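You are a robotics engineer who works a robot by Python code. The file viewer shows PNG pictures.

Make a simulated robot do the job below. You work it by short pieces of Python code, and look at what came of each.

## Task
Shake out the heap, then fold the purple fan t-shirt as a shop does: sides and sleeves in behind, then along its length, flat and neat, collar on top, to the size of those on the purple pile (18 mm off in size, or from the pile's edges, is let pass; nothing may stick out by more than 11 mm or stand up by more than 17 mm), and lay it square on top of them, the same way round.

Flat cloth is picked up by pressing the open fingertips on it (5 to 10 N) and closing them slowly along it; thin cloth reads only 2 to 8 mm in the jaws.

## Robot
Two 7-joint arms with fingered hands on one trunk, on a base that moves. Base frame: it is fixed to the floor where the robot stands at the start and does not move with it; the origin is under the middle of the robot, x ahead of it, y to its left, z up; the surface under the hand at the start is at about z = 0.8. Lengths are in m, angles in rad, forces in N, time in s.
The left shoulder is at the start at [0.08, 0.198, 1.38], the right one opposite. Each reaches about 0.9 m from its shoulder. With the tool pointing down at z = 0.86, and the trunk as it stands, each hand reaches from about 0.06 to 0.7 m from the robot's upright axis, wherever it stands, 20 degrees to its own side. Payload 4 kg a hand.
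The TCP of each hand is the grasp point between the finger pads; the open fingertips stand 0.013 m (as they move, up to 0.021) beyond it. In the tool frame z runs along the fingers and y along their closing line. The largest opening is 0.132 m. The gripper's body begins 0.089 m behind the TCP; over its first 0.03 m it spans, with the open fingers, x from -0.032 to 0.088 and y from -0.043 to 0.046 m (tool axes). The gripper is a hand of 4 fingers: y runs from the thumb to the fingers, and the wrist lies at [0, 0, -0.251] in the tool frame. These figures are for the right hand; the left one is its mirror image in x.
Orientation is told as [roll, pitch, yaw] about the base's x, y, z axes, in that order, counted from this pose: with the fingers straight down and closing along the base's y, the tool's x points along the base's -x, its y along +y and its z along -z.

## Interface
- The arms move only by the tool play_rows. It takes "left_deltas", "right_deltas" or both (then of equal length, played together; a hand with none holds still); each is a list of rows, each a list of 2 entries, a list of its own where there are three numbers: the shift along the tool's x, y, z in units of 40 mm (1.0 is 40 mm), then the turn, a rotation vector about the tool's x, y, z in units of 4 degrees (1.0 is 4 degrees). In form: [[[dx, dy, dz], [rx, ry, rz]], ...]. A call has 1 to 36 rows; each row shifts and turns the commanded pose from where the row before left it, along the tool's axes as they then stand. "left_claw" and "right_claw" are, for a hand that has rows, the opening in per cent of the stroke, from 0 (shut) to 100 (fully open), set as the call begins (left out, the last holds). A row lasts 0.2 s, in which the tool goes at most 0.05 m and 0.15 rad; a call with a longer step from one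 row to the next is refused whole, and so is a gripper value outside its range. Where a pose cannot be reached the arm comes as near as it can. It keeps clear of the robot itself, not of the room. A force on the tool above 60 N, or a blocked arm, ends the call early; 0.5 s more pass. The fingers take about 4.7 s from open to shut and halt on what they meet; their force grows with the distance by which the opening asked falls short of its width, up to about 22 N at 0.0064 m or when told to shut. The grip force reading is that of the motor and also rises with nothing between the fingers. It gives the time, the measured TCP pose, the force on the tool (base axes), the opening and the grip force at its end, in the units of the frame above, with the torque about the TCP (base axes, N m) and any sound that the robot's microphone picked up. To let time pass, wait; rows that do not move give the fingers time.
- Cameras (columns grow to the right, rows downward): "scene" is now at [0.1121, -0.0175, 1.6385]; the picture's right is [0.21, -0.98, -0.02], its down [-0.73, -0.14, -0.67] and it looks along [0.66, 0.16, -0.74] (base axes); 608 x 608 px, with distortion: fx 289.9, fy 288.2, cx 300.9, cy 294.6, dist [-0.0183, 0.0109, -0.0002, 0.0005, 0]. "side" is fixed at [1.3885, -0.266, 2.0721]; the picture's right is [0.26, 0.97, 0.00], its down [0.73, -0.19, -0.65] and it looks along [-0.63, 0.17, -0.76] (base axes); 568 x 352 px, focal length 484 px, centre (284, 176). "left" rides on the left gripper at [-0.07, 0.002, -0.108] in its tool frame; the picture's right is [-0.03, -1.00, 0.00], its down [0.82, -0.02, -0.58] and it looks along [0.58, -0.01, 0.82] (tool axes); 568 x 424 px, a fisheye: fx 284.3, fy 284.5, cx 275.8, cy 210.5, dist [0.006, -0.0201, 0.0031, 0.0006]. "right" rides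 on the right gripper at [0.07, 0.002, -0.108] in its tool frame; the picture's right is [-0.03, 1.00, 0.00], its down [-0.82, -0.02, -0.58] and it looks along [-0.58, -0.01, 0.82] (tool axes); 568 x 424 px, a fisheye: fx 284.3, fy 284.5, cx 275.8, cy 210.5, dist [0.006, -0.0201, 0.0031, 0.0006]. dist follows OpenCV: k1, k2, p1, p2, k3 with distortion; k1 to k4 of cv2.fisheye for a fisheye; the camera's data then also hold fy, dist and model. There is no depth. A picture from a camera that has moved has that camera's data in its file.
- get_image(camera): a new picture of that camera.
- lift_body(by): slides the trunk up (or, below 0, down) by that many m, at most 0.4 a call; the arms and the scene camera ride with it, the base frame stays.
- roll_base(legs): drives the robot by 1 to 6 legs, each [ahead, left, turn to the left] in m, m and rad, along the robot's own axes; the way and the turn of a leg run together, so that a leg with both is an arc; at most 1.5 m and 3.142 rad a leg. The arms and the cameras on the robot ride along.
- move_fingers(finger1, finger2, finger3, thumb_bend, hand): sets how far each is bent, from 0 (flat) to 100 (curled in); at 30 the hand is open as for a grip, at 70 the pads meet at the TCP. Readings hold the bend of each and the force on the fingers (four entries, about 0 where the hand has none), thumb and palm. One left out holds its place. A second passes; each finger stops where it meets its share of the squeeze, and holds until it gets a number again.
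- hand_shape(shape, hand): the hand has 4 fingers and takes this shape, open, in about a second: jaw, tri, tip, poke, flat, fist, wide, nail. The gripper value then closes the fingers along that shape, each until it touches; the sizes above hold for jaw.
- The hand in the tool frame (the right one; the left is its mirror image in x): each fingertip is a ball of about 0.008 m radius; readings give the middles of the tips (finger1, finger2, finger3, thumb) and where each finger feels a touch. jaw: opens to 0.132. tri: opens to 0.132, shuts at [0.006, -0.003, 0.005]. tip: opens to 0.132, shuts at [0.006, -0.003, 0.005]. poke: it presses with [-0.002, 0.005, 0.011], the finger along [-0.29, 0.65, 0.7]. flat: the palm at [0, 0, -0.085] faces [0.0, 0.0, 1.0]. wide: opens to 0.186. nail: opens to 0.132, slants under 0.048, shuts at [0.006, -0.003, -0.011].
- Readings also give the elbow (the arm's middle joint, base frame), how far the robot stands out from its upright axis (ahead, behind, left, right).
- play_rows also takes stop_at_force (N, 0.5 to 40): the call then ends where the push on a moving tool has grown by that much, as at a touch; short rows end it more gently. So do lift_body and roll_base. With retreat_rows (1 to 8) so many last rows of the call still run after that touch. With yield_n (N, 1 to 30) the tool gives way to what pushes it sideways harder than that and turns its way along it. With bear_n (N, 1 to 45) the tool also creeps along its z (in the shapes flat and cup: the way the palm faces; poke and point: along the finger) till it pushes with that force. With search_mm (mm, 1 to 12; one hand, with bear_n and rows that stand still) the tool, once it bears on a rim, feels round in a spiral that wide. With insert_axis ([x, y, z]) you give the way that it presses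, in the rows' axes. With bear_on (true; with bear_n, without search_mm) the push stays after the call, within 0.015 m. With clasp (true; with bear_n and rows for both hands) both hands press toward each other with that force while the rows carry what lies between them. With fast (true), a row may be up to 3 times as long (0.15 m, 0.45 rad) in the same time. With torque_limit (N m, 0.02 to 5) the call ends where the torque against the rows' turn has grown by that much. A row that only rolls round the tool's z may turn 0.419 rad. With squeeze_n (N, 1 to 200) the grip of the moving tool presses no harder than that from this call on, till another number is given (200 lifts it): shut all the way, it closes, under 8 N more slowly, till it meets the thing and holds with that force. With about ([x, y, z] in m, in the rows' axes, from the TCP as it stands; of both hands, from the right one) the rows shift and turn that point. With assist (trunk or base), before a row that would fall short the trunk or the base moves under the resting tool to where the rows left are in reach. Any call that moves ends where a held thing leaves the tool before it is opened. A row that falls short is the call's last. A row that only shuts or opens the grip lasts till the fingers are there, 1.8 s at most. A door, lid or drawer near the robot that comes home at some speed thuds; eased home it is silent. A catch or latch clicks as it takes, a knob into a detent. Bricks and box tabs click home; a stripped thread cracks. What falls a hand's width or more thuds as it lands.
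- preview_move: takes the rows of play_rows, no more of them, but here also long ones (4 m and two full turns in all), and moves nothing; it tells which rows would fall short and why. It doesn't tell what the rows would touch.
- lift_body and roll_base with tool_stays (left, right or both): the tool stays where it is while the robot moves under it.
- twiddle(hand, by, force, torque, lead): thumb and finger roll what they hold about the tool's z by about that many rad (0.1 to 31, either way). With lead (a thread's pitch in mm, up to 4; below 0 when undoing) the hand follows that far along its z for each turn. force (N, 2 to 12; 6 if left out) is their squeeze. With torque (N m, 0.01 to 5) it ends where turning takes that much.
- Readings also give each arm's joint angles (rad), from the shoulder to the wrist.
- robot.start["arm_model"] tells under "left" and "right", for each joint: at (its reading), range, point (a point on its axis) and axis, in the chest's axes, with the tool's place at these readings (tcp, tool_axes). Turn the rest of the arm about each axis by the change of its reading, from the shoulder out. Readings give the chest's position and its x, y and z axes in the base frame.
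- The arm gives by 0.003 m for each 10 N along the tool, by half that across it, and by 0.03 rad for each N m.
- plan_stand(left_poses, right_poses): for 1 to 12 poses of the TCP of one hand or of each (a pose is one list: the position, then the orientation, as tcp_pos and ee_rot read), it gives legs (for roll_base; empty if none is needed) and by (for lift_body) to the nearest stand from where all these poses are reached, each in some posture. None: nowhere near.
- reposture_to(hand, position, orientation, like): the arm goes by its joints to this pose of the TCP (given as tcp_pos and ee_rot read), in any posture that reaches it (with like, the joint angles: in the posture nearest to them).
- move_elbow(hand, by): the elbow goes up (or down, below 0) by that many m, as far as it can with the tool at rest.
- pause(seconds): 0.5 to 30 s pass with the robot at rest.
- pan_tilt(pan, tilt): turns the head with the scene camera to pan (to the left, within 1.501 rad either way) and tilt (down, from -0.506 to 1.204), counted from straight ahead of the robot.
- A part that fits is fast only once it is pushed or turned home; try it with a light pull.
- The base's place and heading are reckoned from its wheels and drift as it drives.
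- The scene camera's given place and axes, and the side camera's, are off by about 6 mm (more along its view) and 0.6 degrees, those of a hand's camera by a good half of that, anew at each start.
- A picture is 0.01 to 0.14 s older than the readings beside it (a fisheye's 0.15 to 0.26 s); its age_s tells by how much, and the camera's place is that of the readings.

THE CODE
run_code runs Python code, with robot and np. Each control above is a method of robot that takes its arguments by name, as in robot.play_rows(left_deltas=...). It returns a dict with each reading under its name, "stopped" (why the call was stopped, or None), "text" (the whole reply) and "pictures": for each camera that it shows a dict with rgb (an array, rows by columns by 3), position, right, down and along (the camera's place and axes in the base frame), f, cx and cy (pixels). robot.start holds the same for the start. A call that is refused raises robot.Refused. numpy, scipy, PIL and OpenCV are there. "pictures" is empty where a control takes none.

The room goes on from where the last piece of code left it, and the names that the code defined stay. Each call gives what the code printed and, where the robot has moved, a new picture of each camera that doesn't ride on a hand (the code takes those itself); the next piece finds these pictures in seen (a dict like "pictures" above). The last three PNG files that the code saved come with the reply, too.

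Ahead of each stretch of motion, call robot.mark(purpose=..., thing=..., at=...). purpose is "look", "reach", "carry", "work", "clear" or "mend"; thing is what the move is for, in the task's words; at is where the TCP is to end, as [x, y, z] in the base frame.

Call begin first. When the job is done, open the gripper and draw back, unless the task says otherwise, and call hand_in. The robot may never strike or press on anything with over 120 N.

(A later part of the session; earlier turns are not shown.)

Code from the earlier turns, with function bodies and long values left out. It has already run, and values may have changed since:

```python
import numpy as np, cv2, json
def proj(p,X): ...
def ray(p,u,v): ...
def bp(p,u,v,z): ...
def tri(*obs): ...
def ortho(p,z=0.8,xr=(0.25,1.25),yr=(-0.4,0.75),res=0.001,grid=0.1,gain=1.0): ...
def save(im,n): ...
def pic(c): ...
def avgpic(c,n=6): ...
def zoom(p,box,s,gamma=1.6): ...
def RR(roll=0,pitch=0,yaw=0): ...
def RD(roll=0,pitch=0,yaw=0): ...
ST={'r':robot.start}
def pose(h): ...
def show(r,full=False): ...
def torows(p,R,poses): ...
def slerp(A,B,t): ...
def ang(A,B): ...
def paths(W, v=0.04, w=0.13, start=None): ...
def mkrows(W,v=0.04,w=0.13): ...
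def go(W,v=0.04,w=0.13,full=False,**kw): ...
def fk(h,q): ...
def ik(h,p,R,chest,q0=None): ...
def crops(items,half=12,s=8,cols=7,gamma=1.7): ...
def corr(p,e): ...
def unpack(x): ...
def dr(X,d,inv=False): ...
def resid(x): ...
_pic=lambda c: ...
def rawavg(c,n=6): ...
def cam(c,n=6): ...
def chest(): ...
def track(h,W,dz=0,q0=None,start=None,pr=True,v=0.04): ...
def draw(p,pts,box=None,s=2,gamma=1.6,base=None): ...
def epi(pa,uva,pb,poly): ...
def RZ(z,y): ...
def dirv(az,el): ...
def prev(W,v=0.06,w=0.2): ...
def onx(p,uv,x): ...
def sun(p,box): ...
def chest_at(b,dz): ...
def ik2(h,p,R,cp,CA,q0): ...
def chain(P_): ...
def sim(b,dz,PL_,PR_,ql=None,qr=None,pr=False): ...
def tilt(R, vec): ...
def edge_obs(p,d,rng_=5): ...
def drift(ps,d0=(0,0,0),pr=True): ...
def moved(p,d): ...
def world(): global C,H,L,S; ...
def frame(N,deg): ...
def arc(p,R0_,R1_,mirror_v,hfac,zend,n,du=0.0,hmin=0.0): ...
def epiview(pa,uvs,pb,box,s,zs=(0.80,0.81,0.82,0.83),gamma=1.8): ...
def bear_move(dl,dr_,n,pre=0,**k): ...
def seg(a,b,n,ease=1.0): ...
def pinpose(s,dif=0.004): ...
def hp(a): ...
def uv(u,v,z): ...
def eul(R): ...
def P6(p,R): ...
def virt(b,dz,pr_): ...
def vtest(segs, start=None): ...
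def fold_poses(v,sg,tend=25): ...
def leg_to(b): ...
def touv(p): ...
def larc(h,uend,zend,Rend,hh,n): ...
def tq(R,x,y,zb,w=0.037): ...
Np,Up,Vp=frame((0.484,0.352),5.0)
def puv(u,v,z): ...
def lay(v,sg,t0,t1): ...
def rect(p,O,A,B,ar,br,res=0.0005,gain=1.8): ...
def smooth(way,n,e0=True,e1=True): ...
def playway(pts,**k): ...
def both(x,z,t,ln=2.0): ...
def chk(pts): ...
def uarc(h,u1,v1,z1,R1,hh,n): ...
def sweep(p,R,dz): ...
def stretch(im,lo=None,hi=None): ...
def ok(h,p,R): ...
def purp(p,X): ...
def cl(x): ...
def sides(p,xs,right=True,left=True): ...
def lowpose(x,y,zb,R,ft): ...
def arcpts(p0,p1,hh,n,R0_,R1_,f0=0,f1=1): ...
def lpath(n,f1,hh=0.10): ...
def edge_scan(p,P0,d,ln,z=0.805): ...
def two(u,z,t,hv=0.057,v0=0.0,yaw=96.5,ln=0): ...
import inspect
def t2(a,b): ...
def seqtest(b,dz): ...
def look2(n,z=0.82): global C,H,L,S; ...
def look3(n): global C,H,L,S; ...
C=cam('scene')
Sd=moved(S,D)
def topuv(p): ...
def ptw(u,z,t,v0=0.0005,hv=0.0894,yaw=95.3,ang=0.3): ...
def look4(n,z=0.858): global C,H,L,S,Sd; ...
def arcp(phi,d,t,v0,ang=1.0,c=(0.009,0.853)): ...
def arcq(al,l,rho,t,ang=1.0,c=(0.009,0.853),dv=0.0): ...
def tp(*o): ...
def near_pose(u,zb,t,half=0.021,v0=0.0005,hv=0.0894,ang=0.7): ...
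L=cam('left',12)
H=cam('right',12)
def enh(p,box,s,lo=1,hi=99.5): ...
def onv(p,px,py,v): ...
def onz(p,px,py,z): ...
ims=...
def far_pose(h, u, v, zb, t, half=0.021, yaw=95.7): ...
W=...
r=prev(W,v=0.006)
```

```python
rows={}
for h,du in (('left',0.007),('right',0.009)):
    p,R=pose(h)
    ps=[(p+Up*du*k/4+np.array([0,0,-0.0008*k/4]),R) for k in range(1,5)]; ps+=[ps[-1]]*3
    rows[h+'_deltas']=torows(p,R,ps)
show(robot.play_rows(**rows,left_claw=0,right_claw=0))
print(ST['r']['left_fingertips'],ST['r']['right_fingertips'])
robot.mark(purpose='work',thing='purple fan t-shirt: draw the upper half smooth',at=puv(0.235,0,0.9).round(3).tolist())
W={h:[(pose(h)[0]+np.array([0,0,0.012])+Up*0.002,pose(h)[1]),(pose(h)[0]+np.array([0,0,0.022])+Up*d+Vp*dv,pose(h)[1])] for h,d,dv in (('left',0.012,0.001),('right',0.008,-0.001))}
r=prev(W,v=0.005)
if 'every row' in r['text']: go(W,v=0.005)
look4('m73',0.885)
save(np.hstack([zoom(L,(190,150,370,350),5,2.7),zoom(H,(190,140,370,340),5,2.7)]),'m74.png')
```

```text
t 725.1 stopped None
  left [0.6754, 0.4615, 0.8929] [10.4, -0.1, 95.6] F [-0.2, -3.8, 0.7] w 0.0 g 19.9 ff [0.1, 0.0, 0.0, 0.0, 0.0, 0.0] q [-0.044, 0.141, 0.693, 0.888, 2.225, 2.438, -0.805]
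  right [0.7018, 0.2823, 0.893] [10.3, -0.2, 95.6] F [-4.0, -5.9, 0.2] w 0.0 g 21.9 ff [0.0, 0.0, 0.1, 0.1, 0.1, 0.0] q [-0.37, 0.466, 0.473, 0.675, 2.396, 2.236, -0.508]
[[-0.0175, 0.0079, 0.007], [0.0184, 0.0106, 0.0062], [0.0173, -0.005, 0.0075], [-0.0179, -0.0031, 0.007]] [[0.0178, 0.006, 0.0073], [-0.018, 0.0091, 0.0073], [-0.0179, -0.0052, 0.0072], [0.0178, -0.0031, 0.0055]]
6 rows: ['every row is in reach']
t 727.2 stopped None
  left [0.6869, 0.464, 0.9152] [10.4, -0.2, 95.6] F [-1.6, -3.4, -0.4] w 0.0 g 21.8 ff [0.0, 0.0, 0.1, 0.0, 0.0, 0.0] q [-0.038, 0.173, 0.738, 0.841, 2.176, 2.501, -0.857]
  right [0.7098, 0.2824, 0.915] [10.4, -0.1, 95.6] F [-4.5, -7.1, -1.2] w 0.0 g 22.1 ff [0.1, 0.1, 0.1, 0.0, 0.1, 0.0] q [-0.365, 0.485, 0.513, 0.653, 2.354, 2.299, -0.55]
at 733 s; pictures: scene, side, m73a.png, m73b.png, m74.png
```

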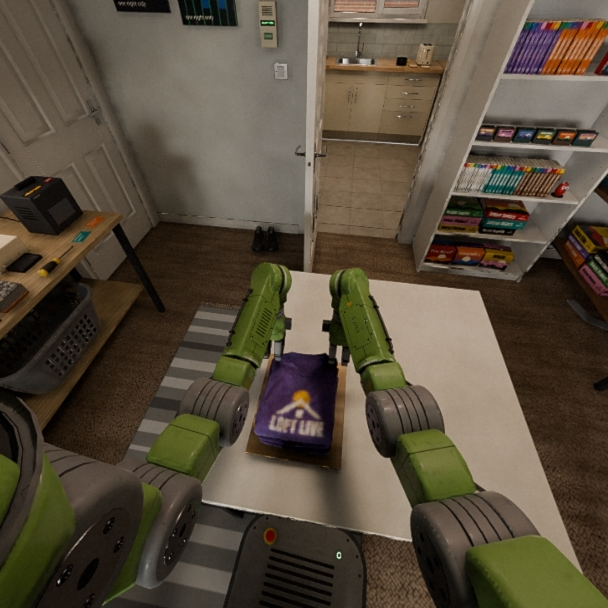

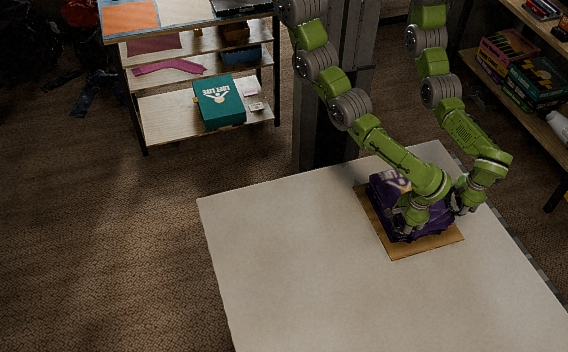

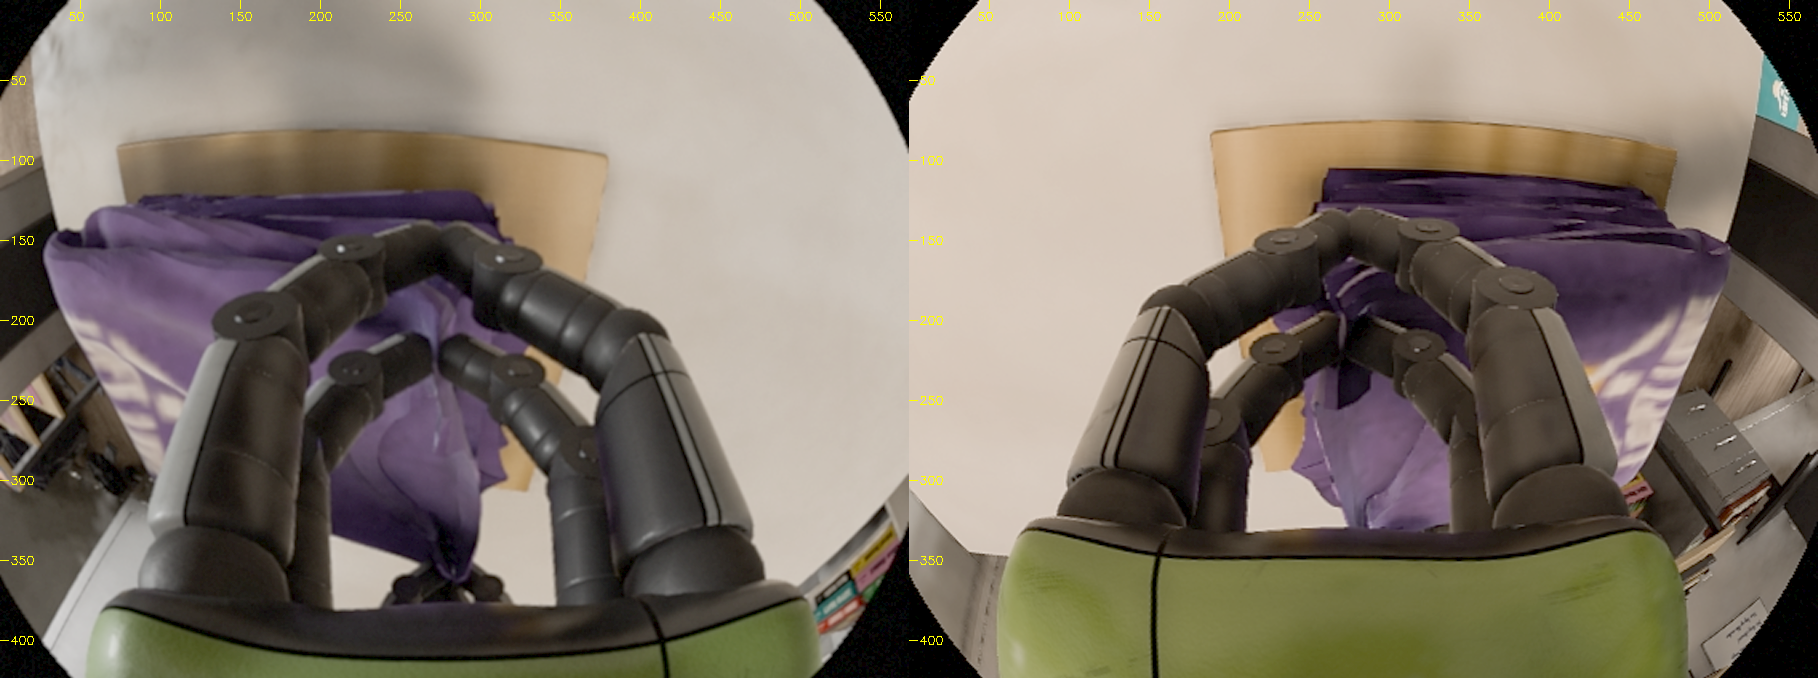

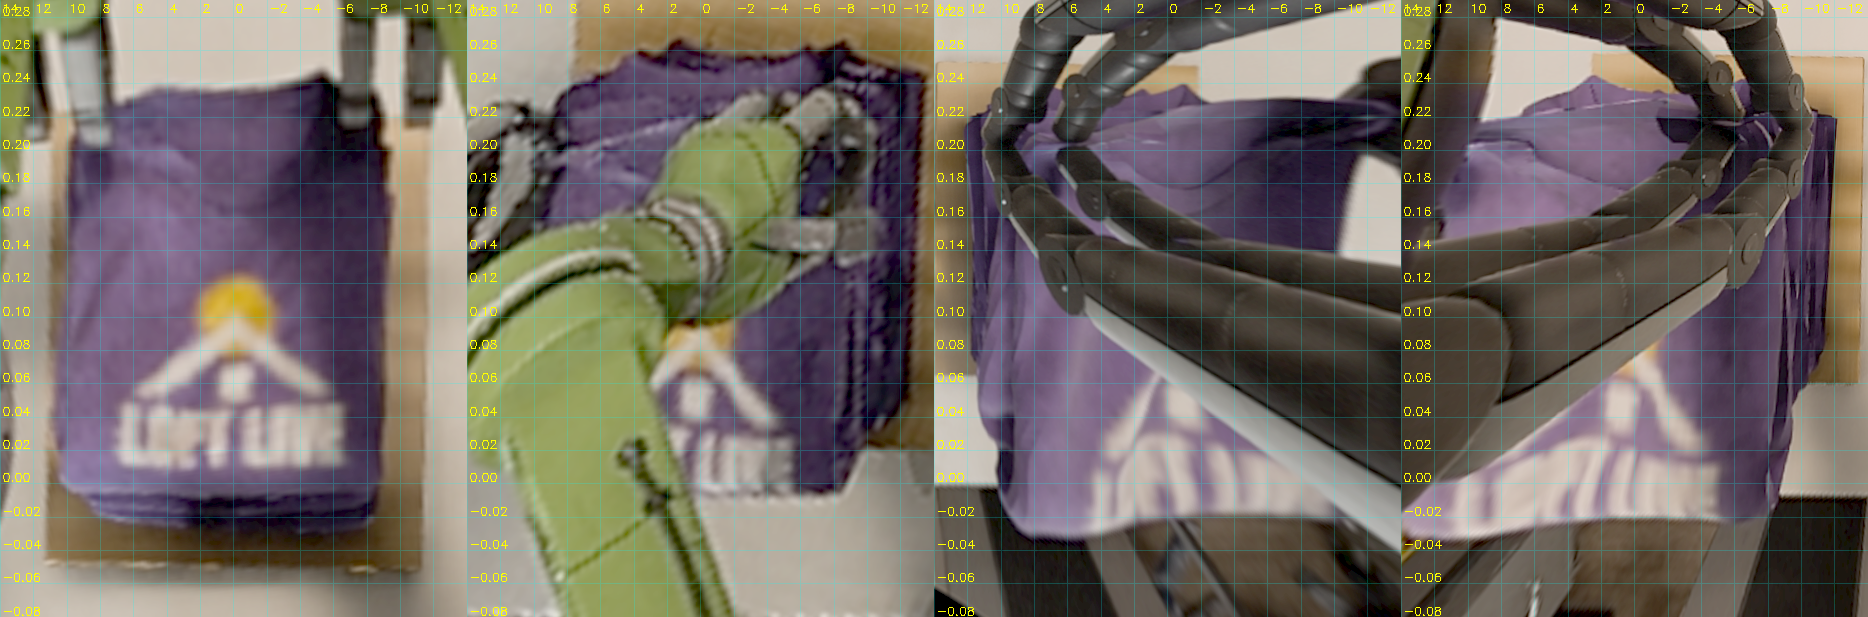

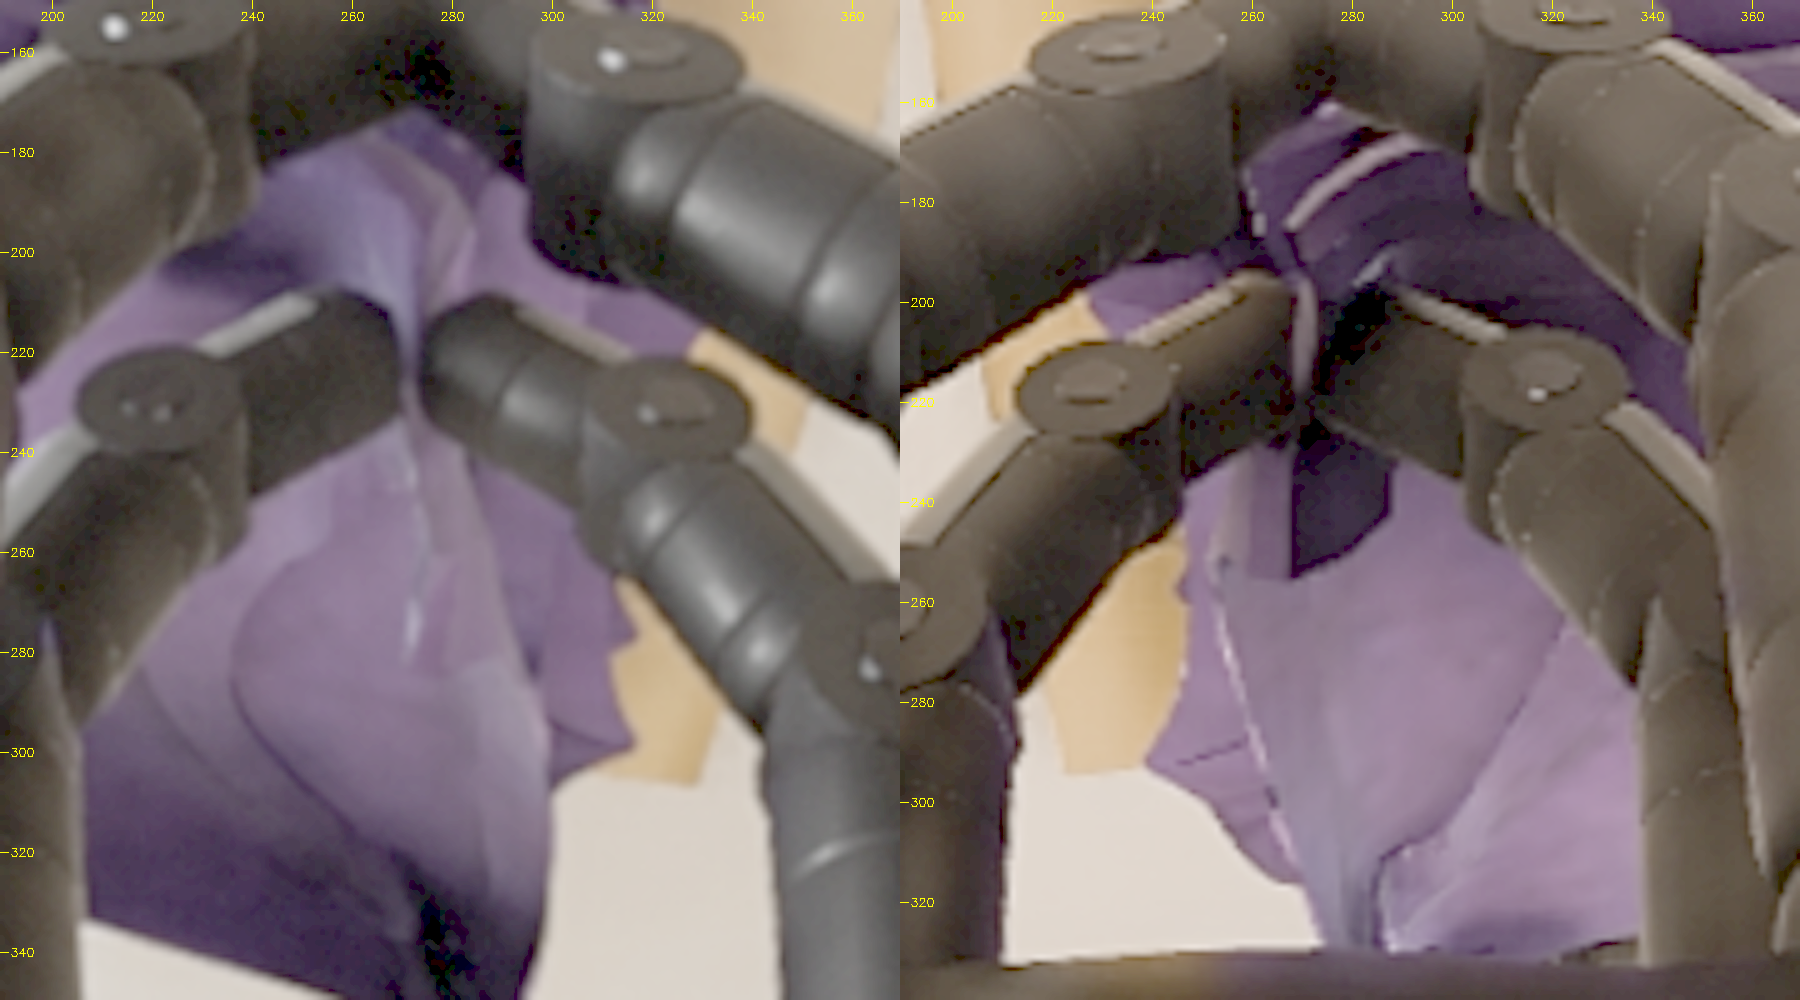

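```python
save(zoom(C,(240,345,355,475),8,2.3),'m75.png')
save(np.hstack([zoom(L,(20,110,320,360),3.1,2.3),zoom(H,(240,110,540,360),3.1,2.3)]),'m76.png')
save(zoom(Sd,(355,150,445,235),10,2.3),'m77.png')
print(topuv(pose('left')[0]),topuv(pose('right')[0]))
```

```text
(0.21188934743055288, 0.0938899059827757) (0.21887472313387915, -0.0890149176996067)
at 733 s; pictures: m75.png, m76.png, m77.png
```

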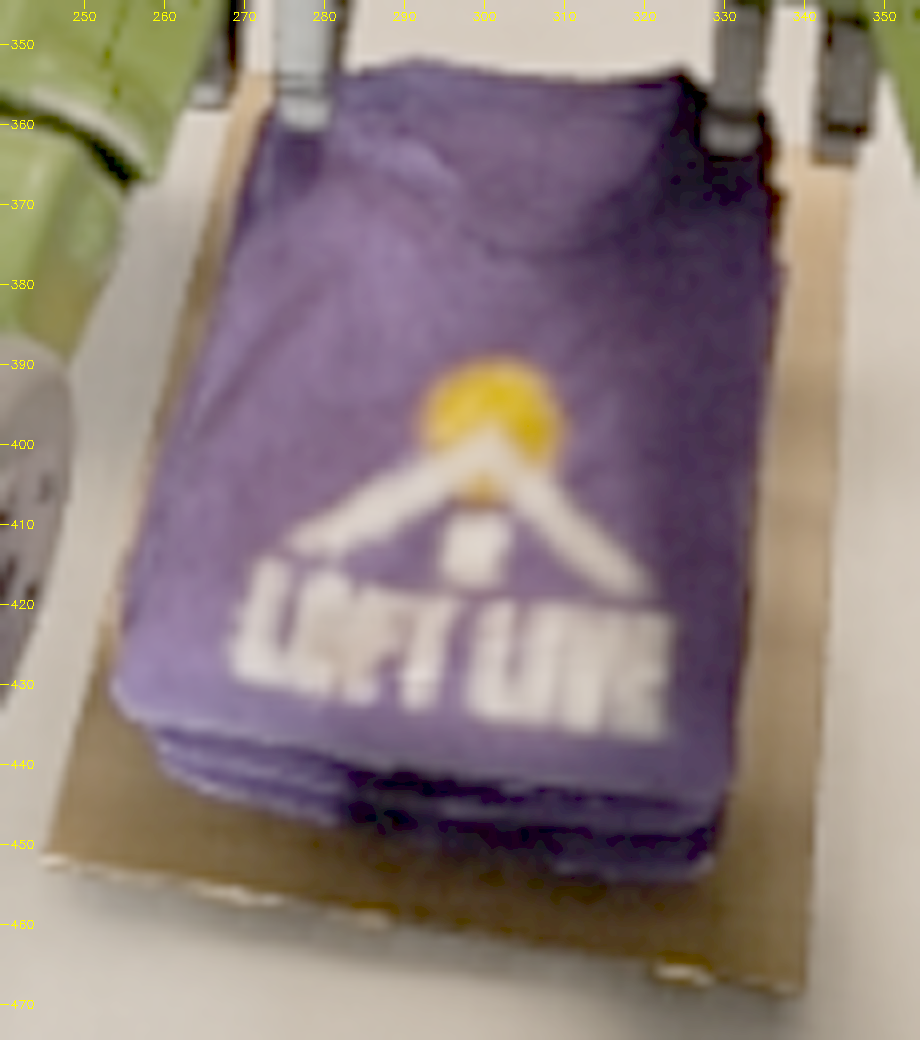

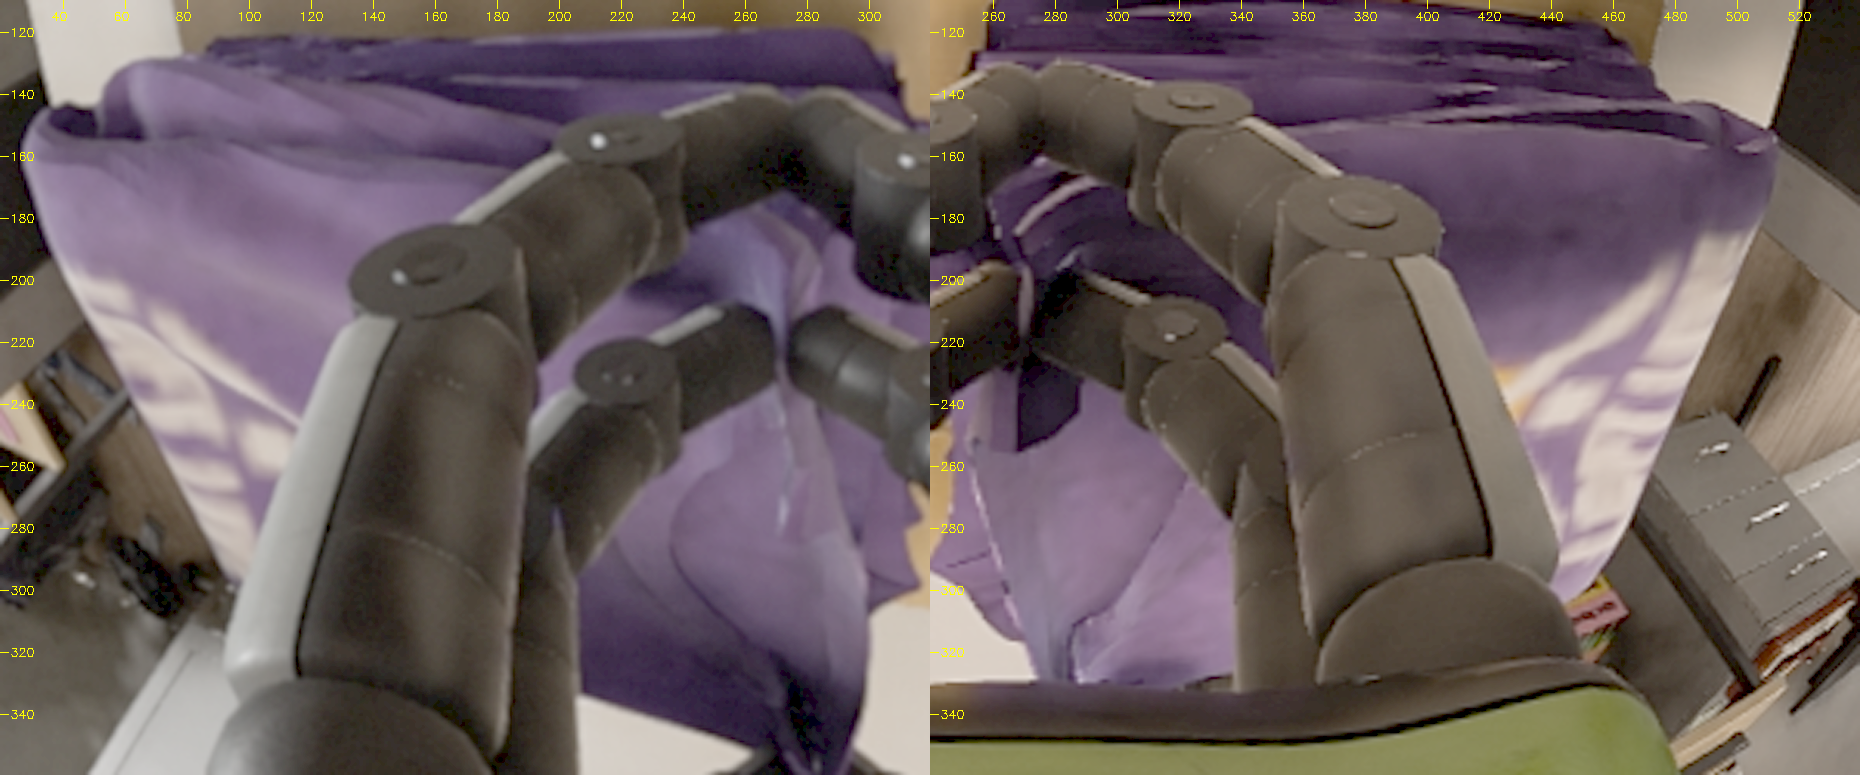

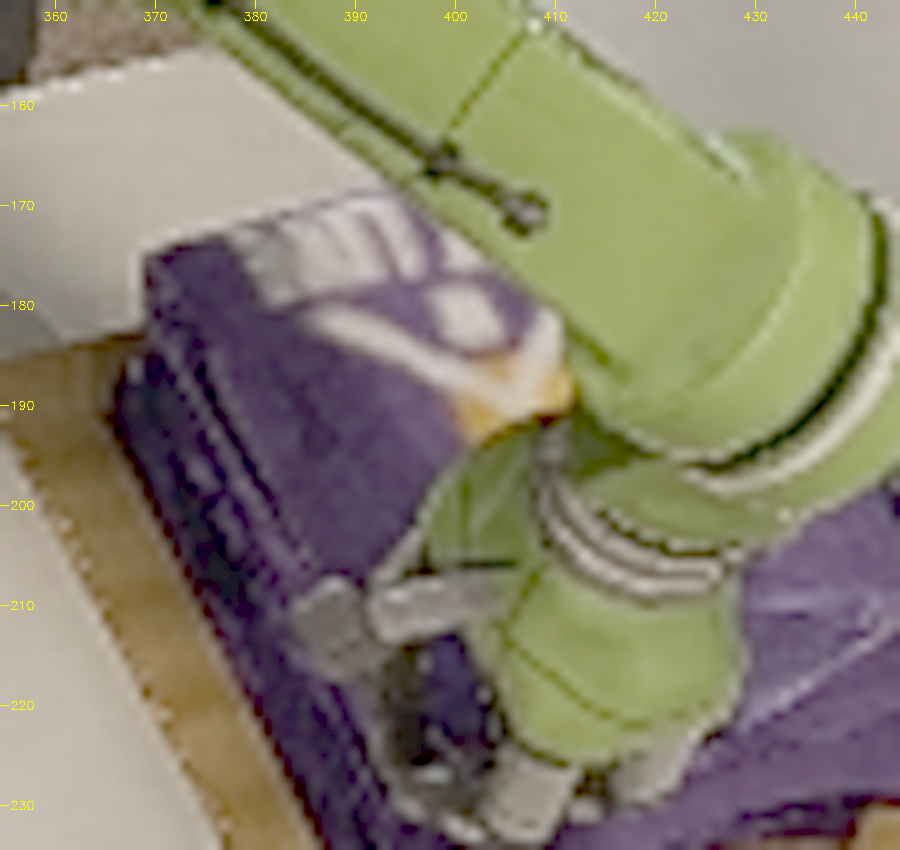

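```python
print('square',tp((C,299,413.2),(Sd,401.3,181),(L,104,254),(H,442,238)))
print('apex',tp((C,301,398),(Sd,407.5,191)))
print('left roof end',tp((C,275.5,412),(L,70,210)))
print('right roof end',tp((C,320.5,418.5),(H,477,197),(Sd,385,180.5)))
print('E top right',tp((C,323.5,421.5),(Sd,381.5,180),(H,485,187)))
print('E bottom right',tp((C,322.5,436.5),(Sd,377.5,173.5)))
print('left corner',tp((C,253.7,431),(L,28,152)))
print('right corner',tp((C,330.3,440),(H,512,155),(Sd,369,176)))
print('R neck pt',tp((C,325,353.5),(H,268,255)))
print('L neck pt',tp((C,291.5,352),(L,272,282)))
```

```text
square (array([ 0.0565, -0.0008]), np.float64(0.8919), array([0.0018, 0.0012, 0.0028, 0.0029]))
apex (array([ 0.098 , -0.0017]), np.float64(0.8925), array([0., 0.]))
left roof end (array([0.0487, 0.0558]), np.float64(0.9047), array([0.0006, 0.0006]))
right roof end (array([ 0.048 , -0.0557]), np.float64(0.9043), array([0.0014, 0.0028, 0.0022]))
E top right (array([ 0.0417, -0.0644]), np.float64(0.9038), array([0.0009, 0.002 , 0.0022]))
E bottom right (array([ 0.0085, -0.0646]), np.float64(0.901), array([0.0014, 0.0014]))
left corner (array([-0.0011,  0.1006]), np.float64(0.8963), array([0.0007, 0.0007]))
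right corner (array([ 0.0039, -0.0874]), np.float64(0.8938), array([0.0022, 0.0012, 0.0022]))
R neck pt (array([ 0.2236, -0.0526]), np.float64(0.9232), array([0.001, 0.001]))
L neck pt (array([0.213 , 0.0427]), np.float64(0.9211), array([0.0025, 0.0025]))
at 733 s; pictures: none, as the robot has not moved
```

```python
def P1(u,v,z,t,yaw=95.7): return puv(u,v,z),tilt(RD(0,0,yaw),Up[:2]*t)
for t in (-20,-17,-14):
    W={'left':[P1(0.2225,0.095,0.911,-12),P1(0.226,0.096,0.897,t)],'right':[P1(0.2215,-0.0893,0.911,-12),P1(0.2245,-0.0895,0.897,t)]}
    r=prev({h:W[h]+[(W[h][-1][0]+Up*0.01+np.array([0,0,0.003]),W[h][-1][1])] for h in W},v=0.004)
    if 'every row' in r['text']: break
print(t)
if 'every row' in r['text']:
    go(W,v=0.004)
    look4('m78',0.885)
    save(np.hstack([zoom(L,(190,150,370,350),5,2.7),zoom(H,(190,140,370,340),5,2.7)]),'m79.png')
```

```text
10 rows: ['every row is in reach']
-20
t 737.3 stopped None
  left [0.7009, 0.4666, 0.8973] [19.6, -0.1, 95.7] F [0.3, -3.5, -0.5] w 0.0 g 22.3 ff [0.0, 0.1, 0.0, 0.0, 0.1, 0.1] q [-0.023, 0.482, 0.501, 0.586, 2.227, 2.456, -0.834]
  right [0.7162, 0.2828, 0.897] [19.6, 0.0, 95.6] F [-5.0, -7.6, -0.7] w 0.0 g 21.8 ff [0.1, 0.0, 0.0, 0.0, 0.0, 0.0] q [-0.344, 0.925, 0.096, 0.368, 2.496, 2.128, -0.475]
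at 743 s; pictures: scene, side, m78a.png, m78b.png, m79.png
```

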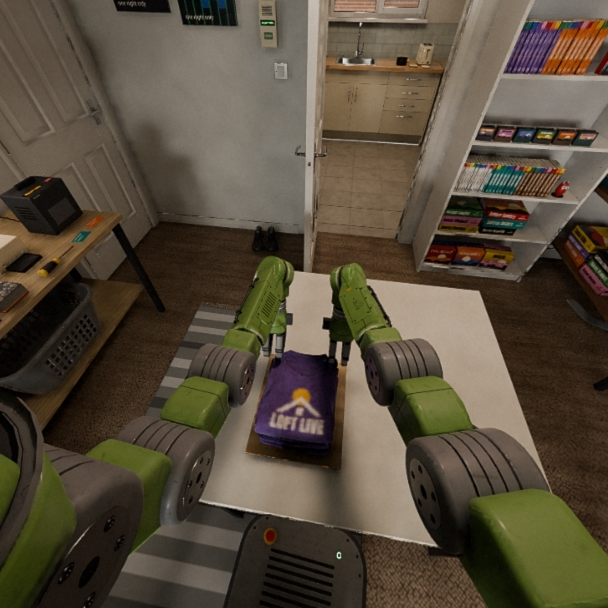

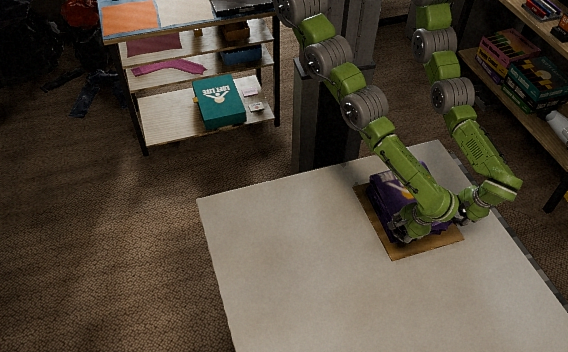

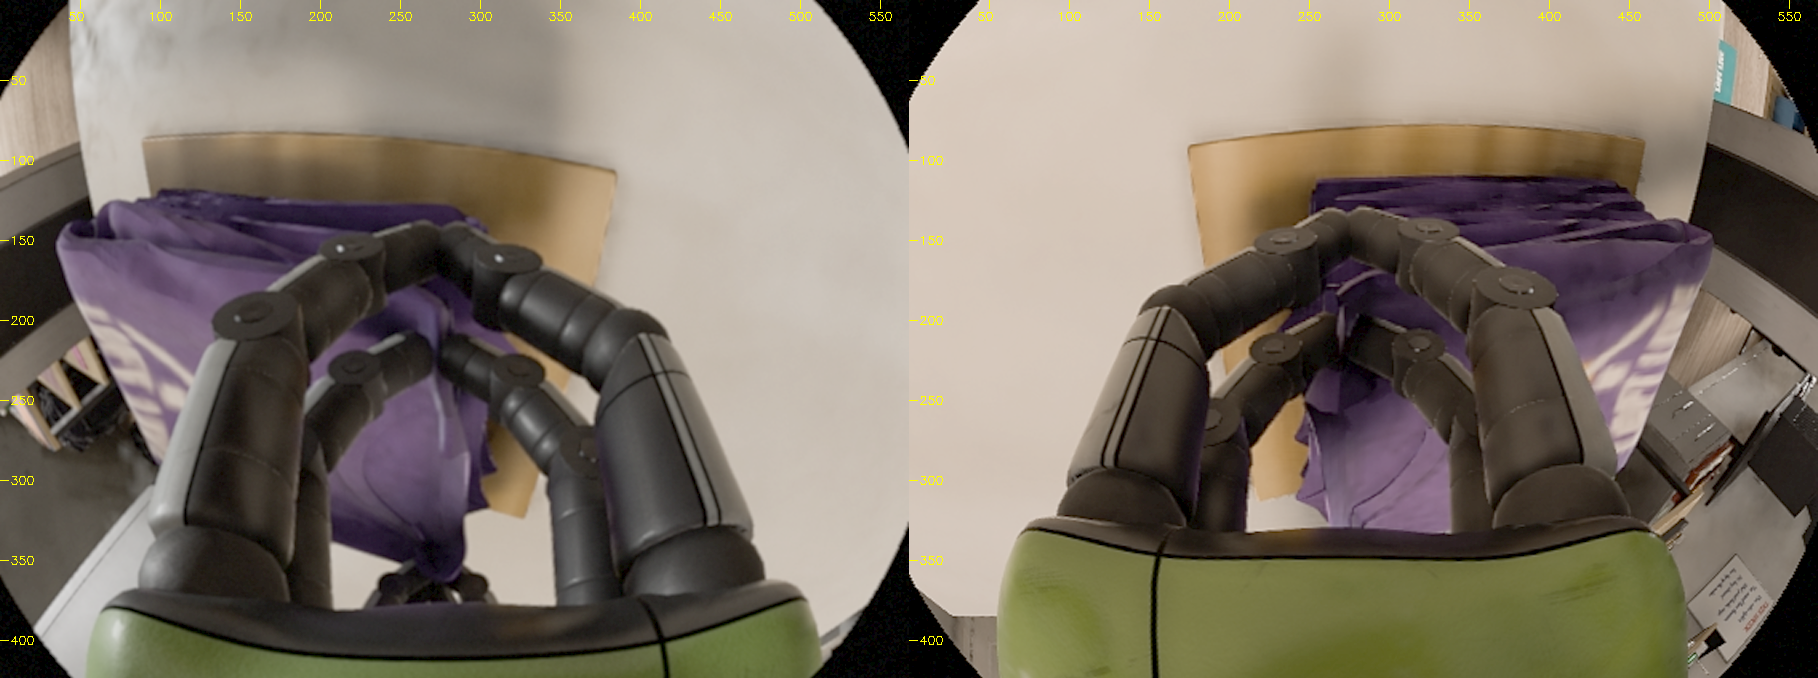

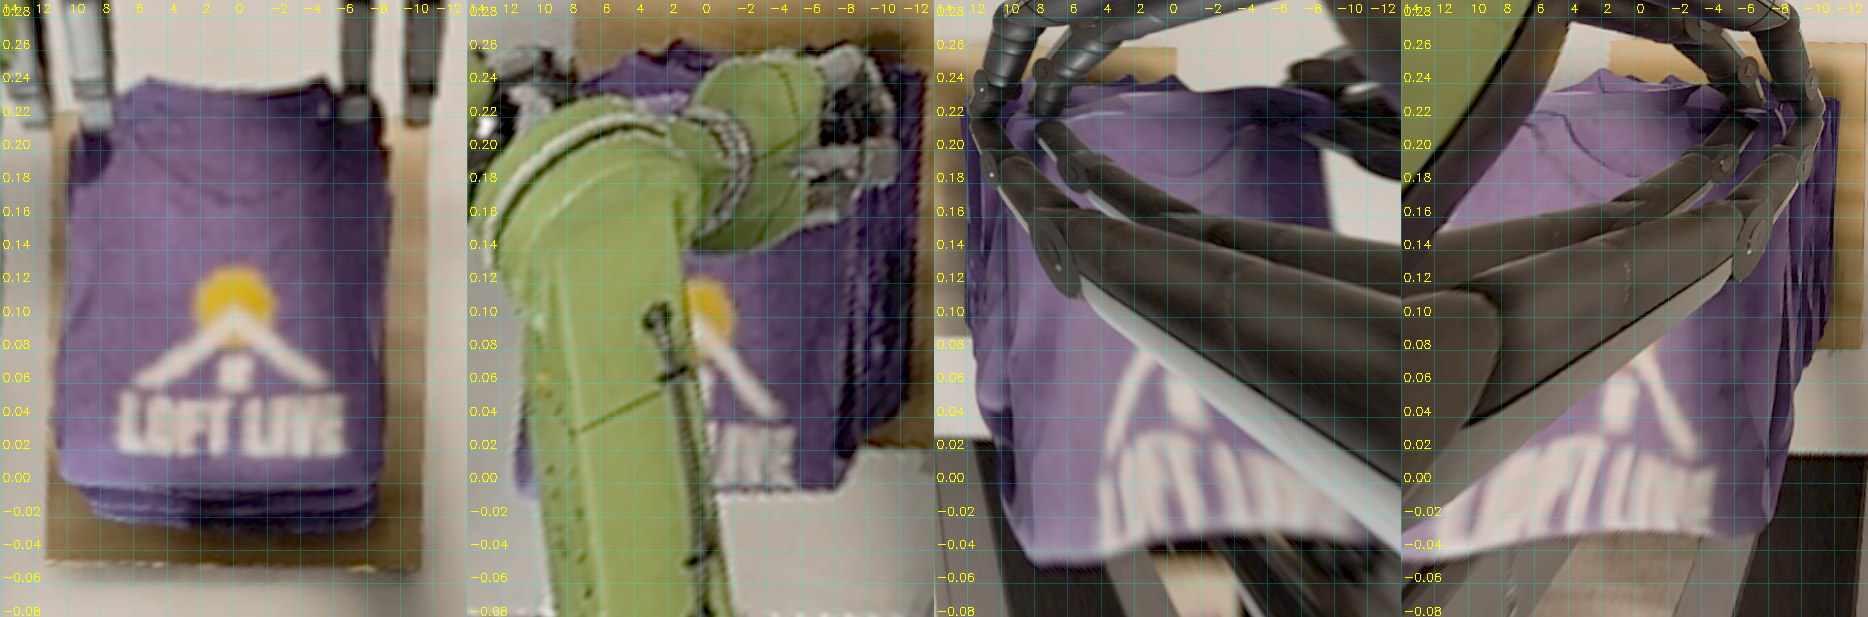

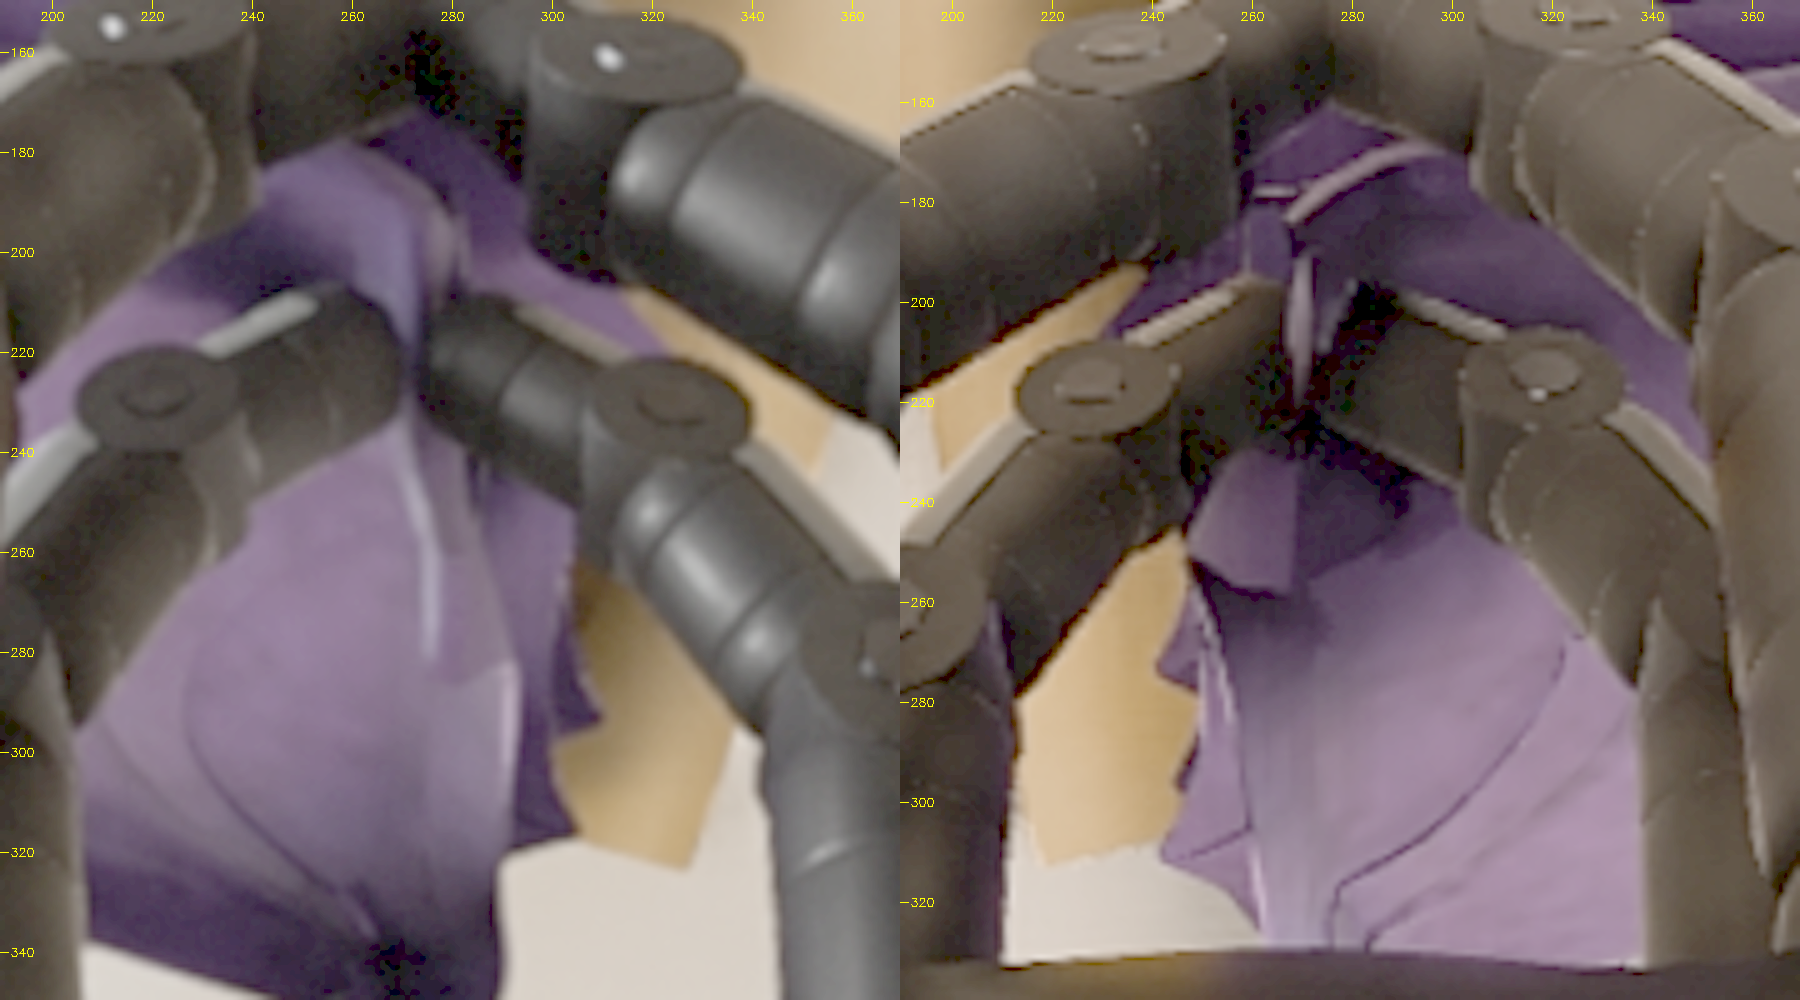

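```python
robot.mark(purpose='clear',thing='folded purple fan t-shirt',at=puv(0.21,0,0.96).round(3).tolist())
rows={}
for h,v_,u0 in (('left',0.096,0.226),('right',-0.0895,0.2245)):
    seq=[(u0,0.897,-19.5),(u0+0.002,0.897,-18.5),(u0+0.0045,0.897,-17.5),(u0+0.007,0.897,-16.5),(u0+0.009,0.898,-15.5),(u0+0.0095,0.903,-14.5),(u0+0.008,0.913,-13),(u0+0.002,0.928,-11),(u0-0.007,0.943,-9),(u0-0.016,0.955,-7)]
    rows[h+'_deltas']=torows(*pose(h),[P1(a,v_,z_,t_) for a,z_,t_ in seq])
r=robot.preview_move(**rows);print([l[:250] for l in r['text'].split('\n') if 'fingertips' not in l])
if 'every row' in r['text']:
    show(robot.play_rows(**rows,left_claw=18,right_claw=18))
    look4('m80',0.885)
    save(np.hstack([zoom(L,(170,100,370,330),4.5,2.3),zoom(H,(190,100,390,330),4.5,2.3)]),'m81.png')
```

```text
['every row is in reach']
t 746.0 stopped None
  left [0.6859, 0.4656, 0.9545] [7.1, 0.1, 95.7] F [0.5, -2.8, -1.0] w 0.0229 g 0.0 ff [0.0, 0.0, 0.0, 0.0, 0.0, 0.0] q [-0.037, 0.072, 0.909, 0.878, 2.087, 2.611, -0.944]
  right [0.6994, 0.2807, 0.9542] [7.3, -0.5, 95.6] F [-4.7, -7.7, -1.3] w 0.0236 g 0.1 ff [0.0, 0.0, 0.0, 0.0, 0.1, 0.0] q [-0.374, 0.321, 0.733, 0.738, 2.234, 2.459, -0.653]
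at 746 s; pictures: scene, side, m80a.png, m80b.png, m81.png
```

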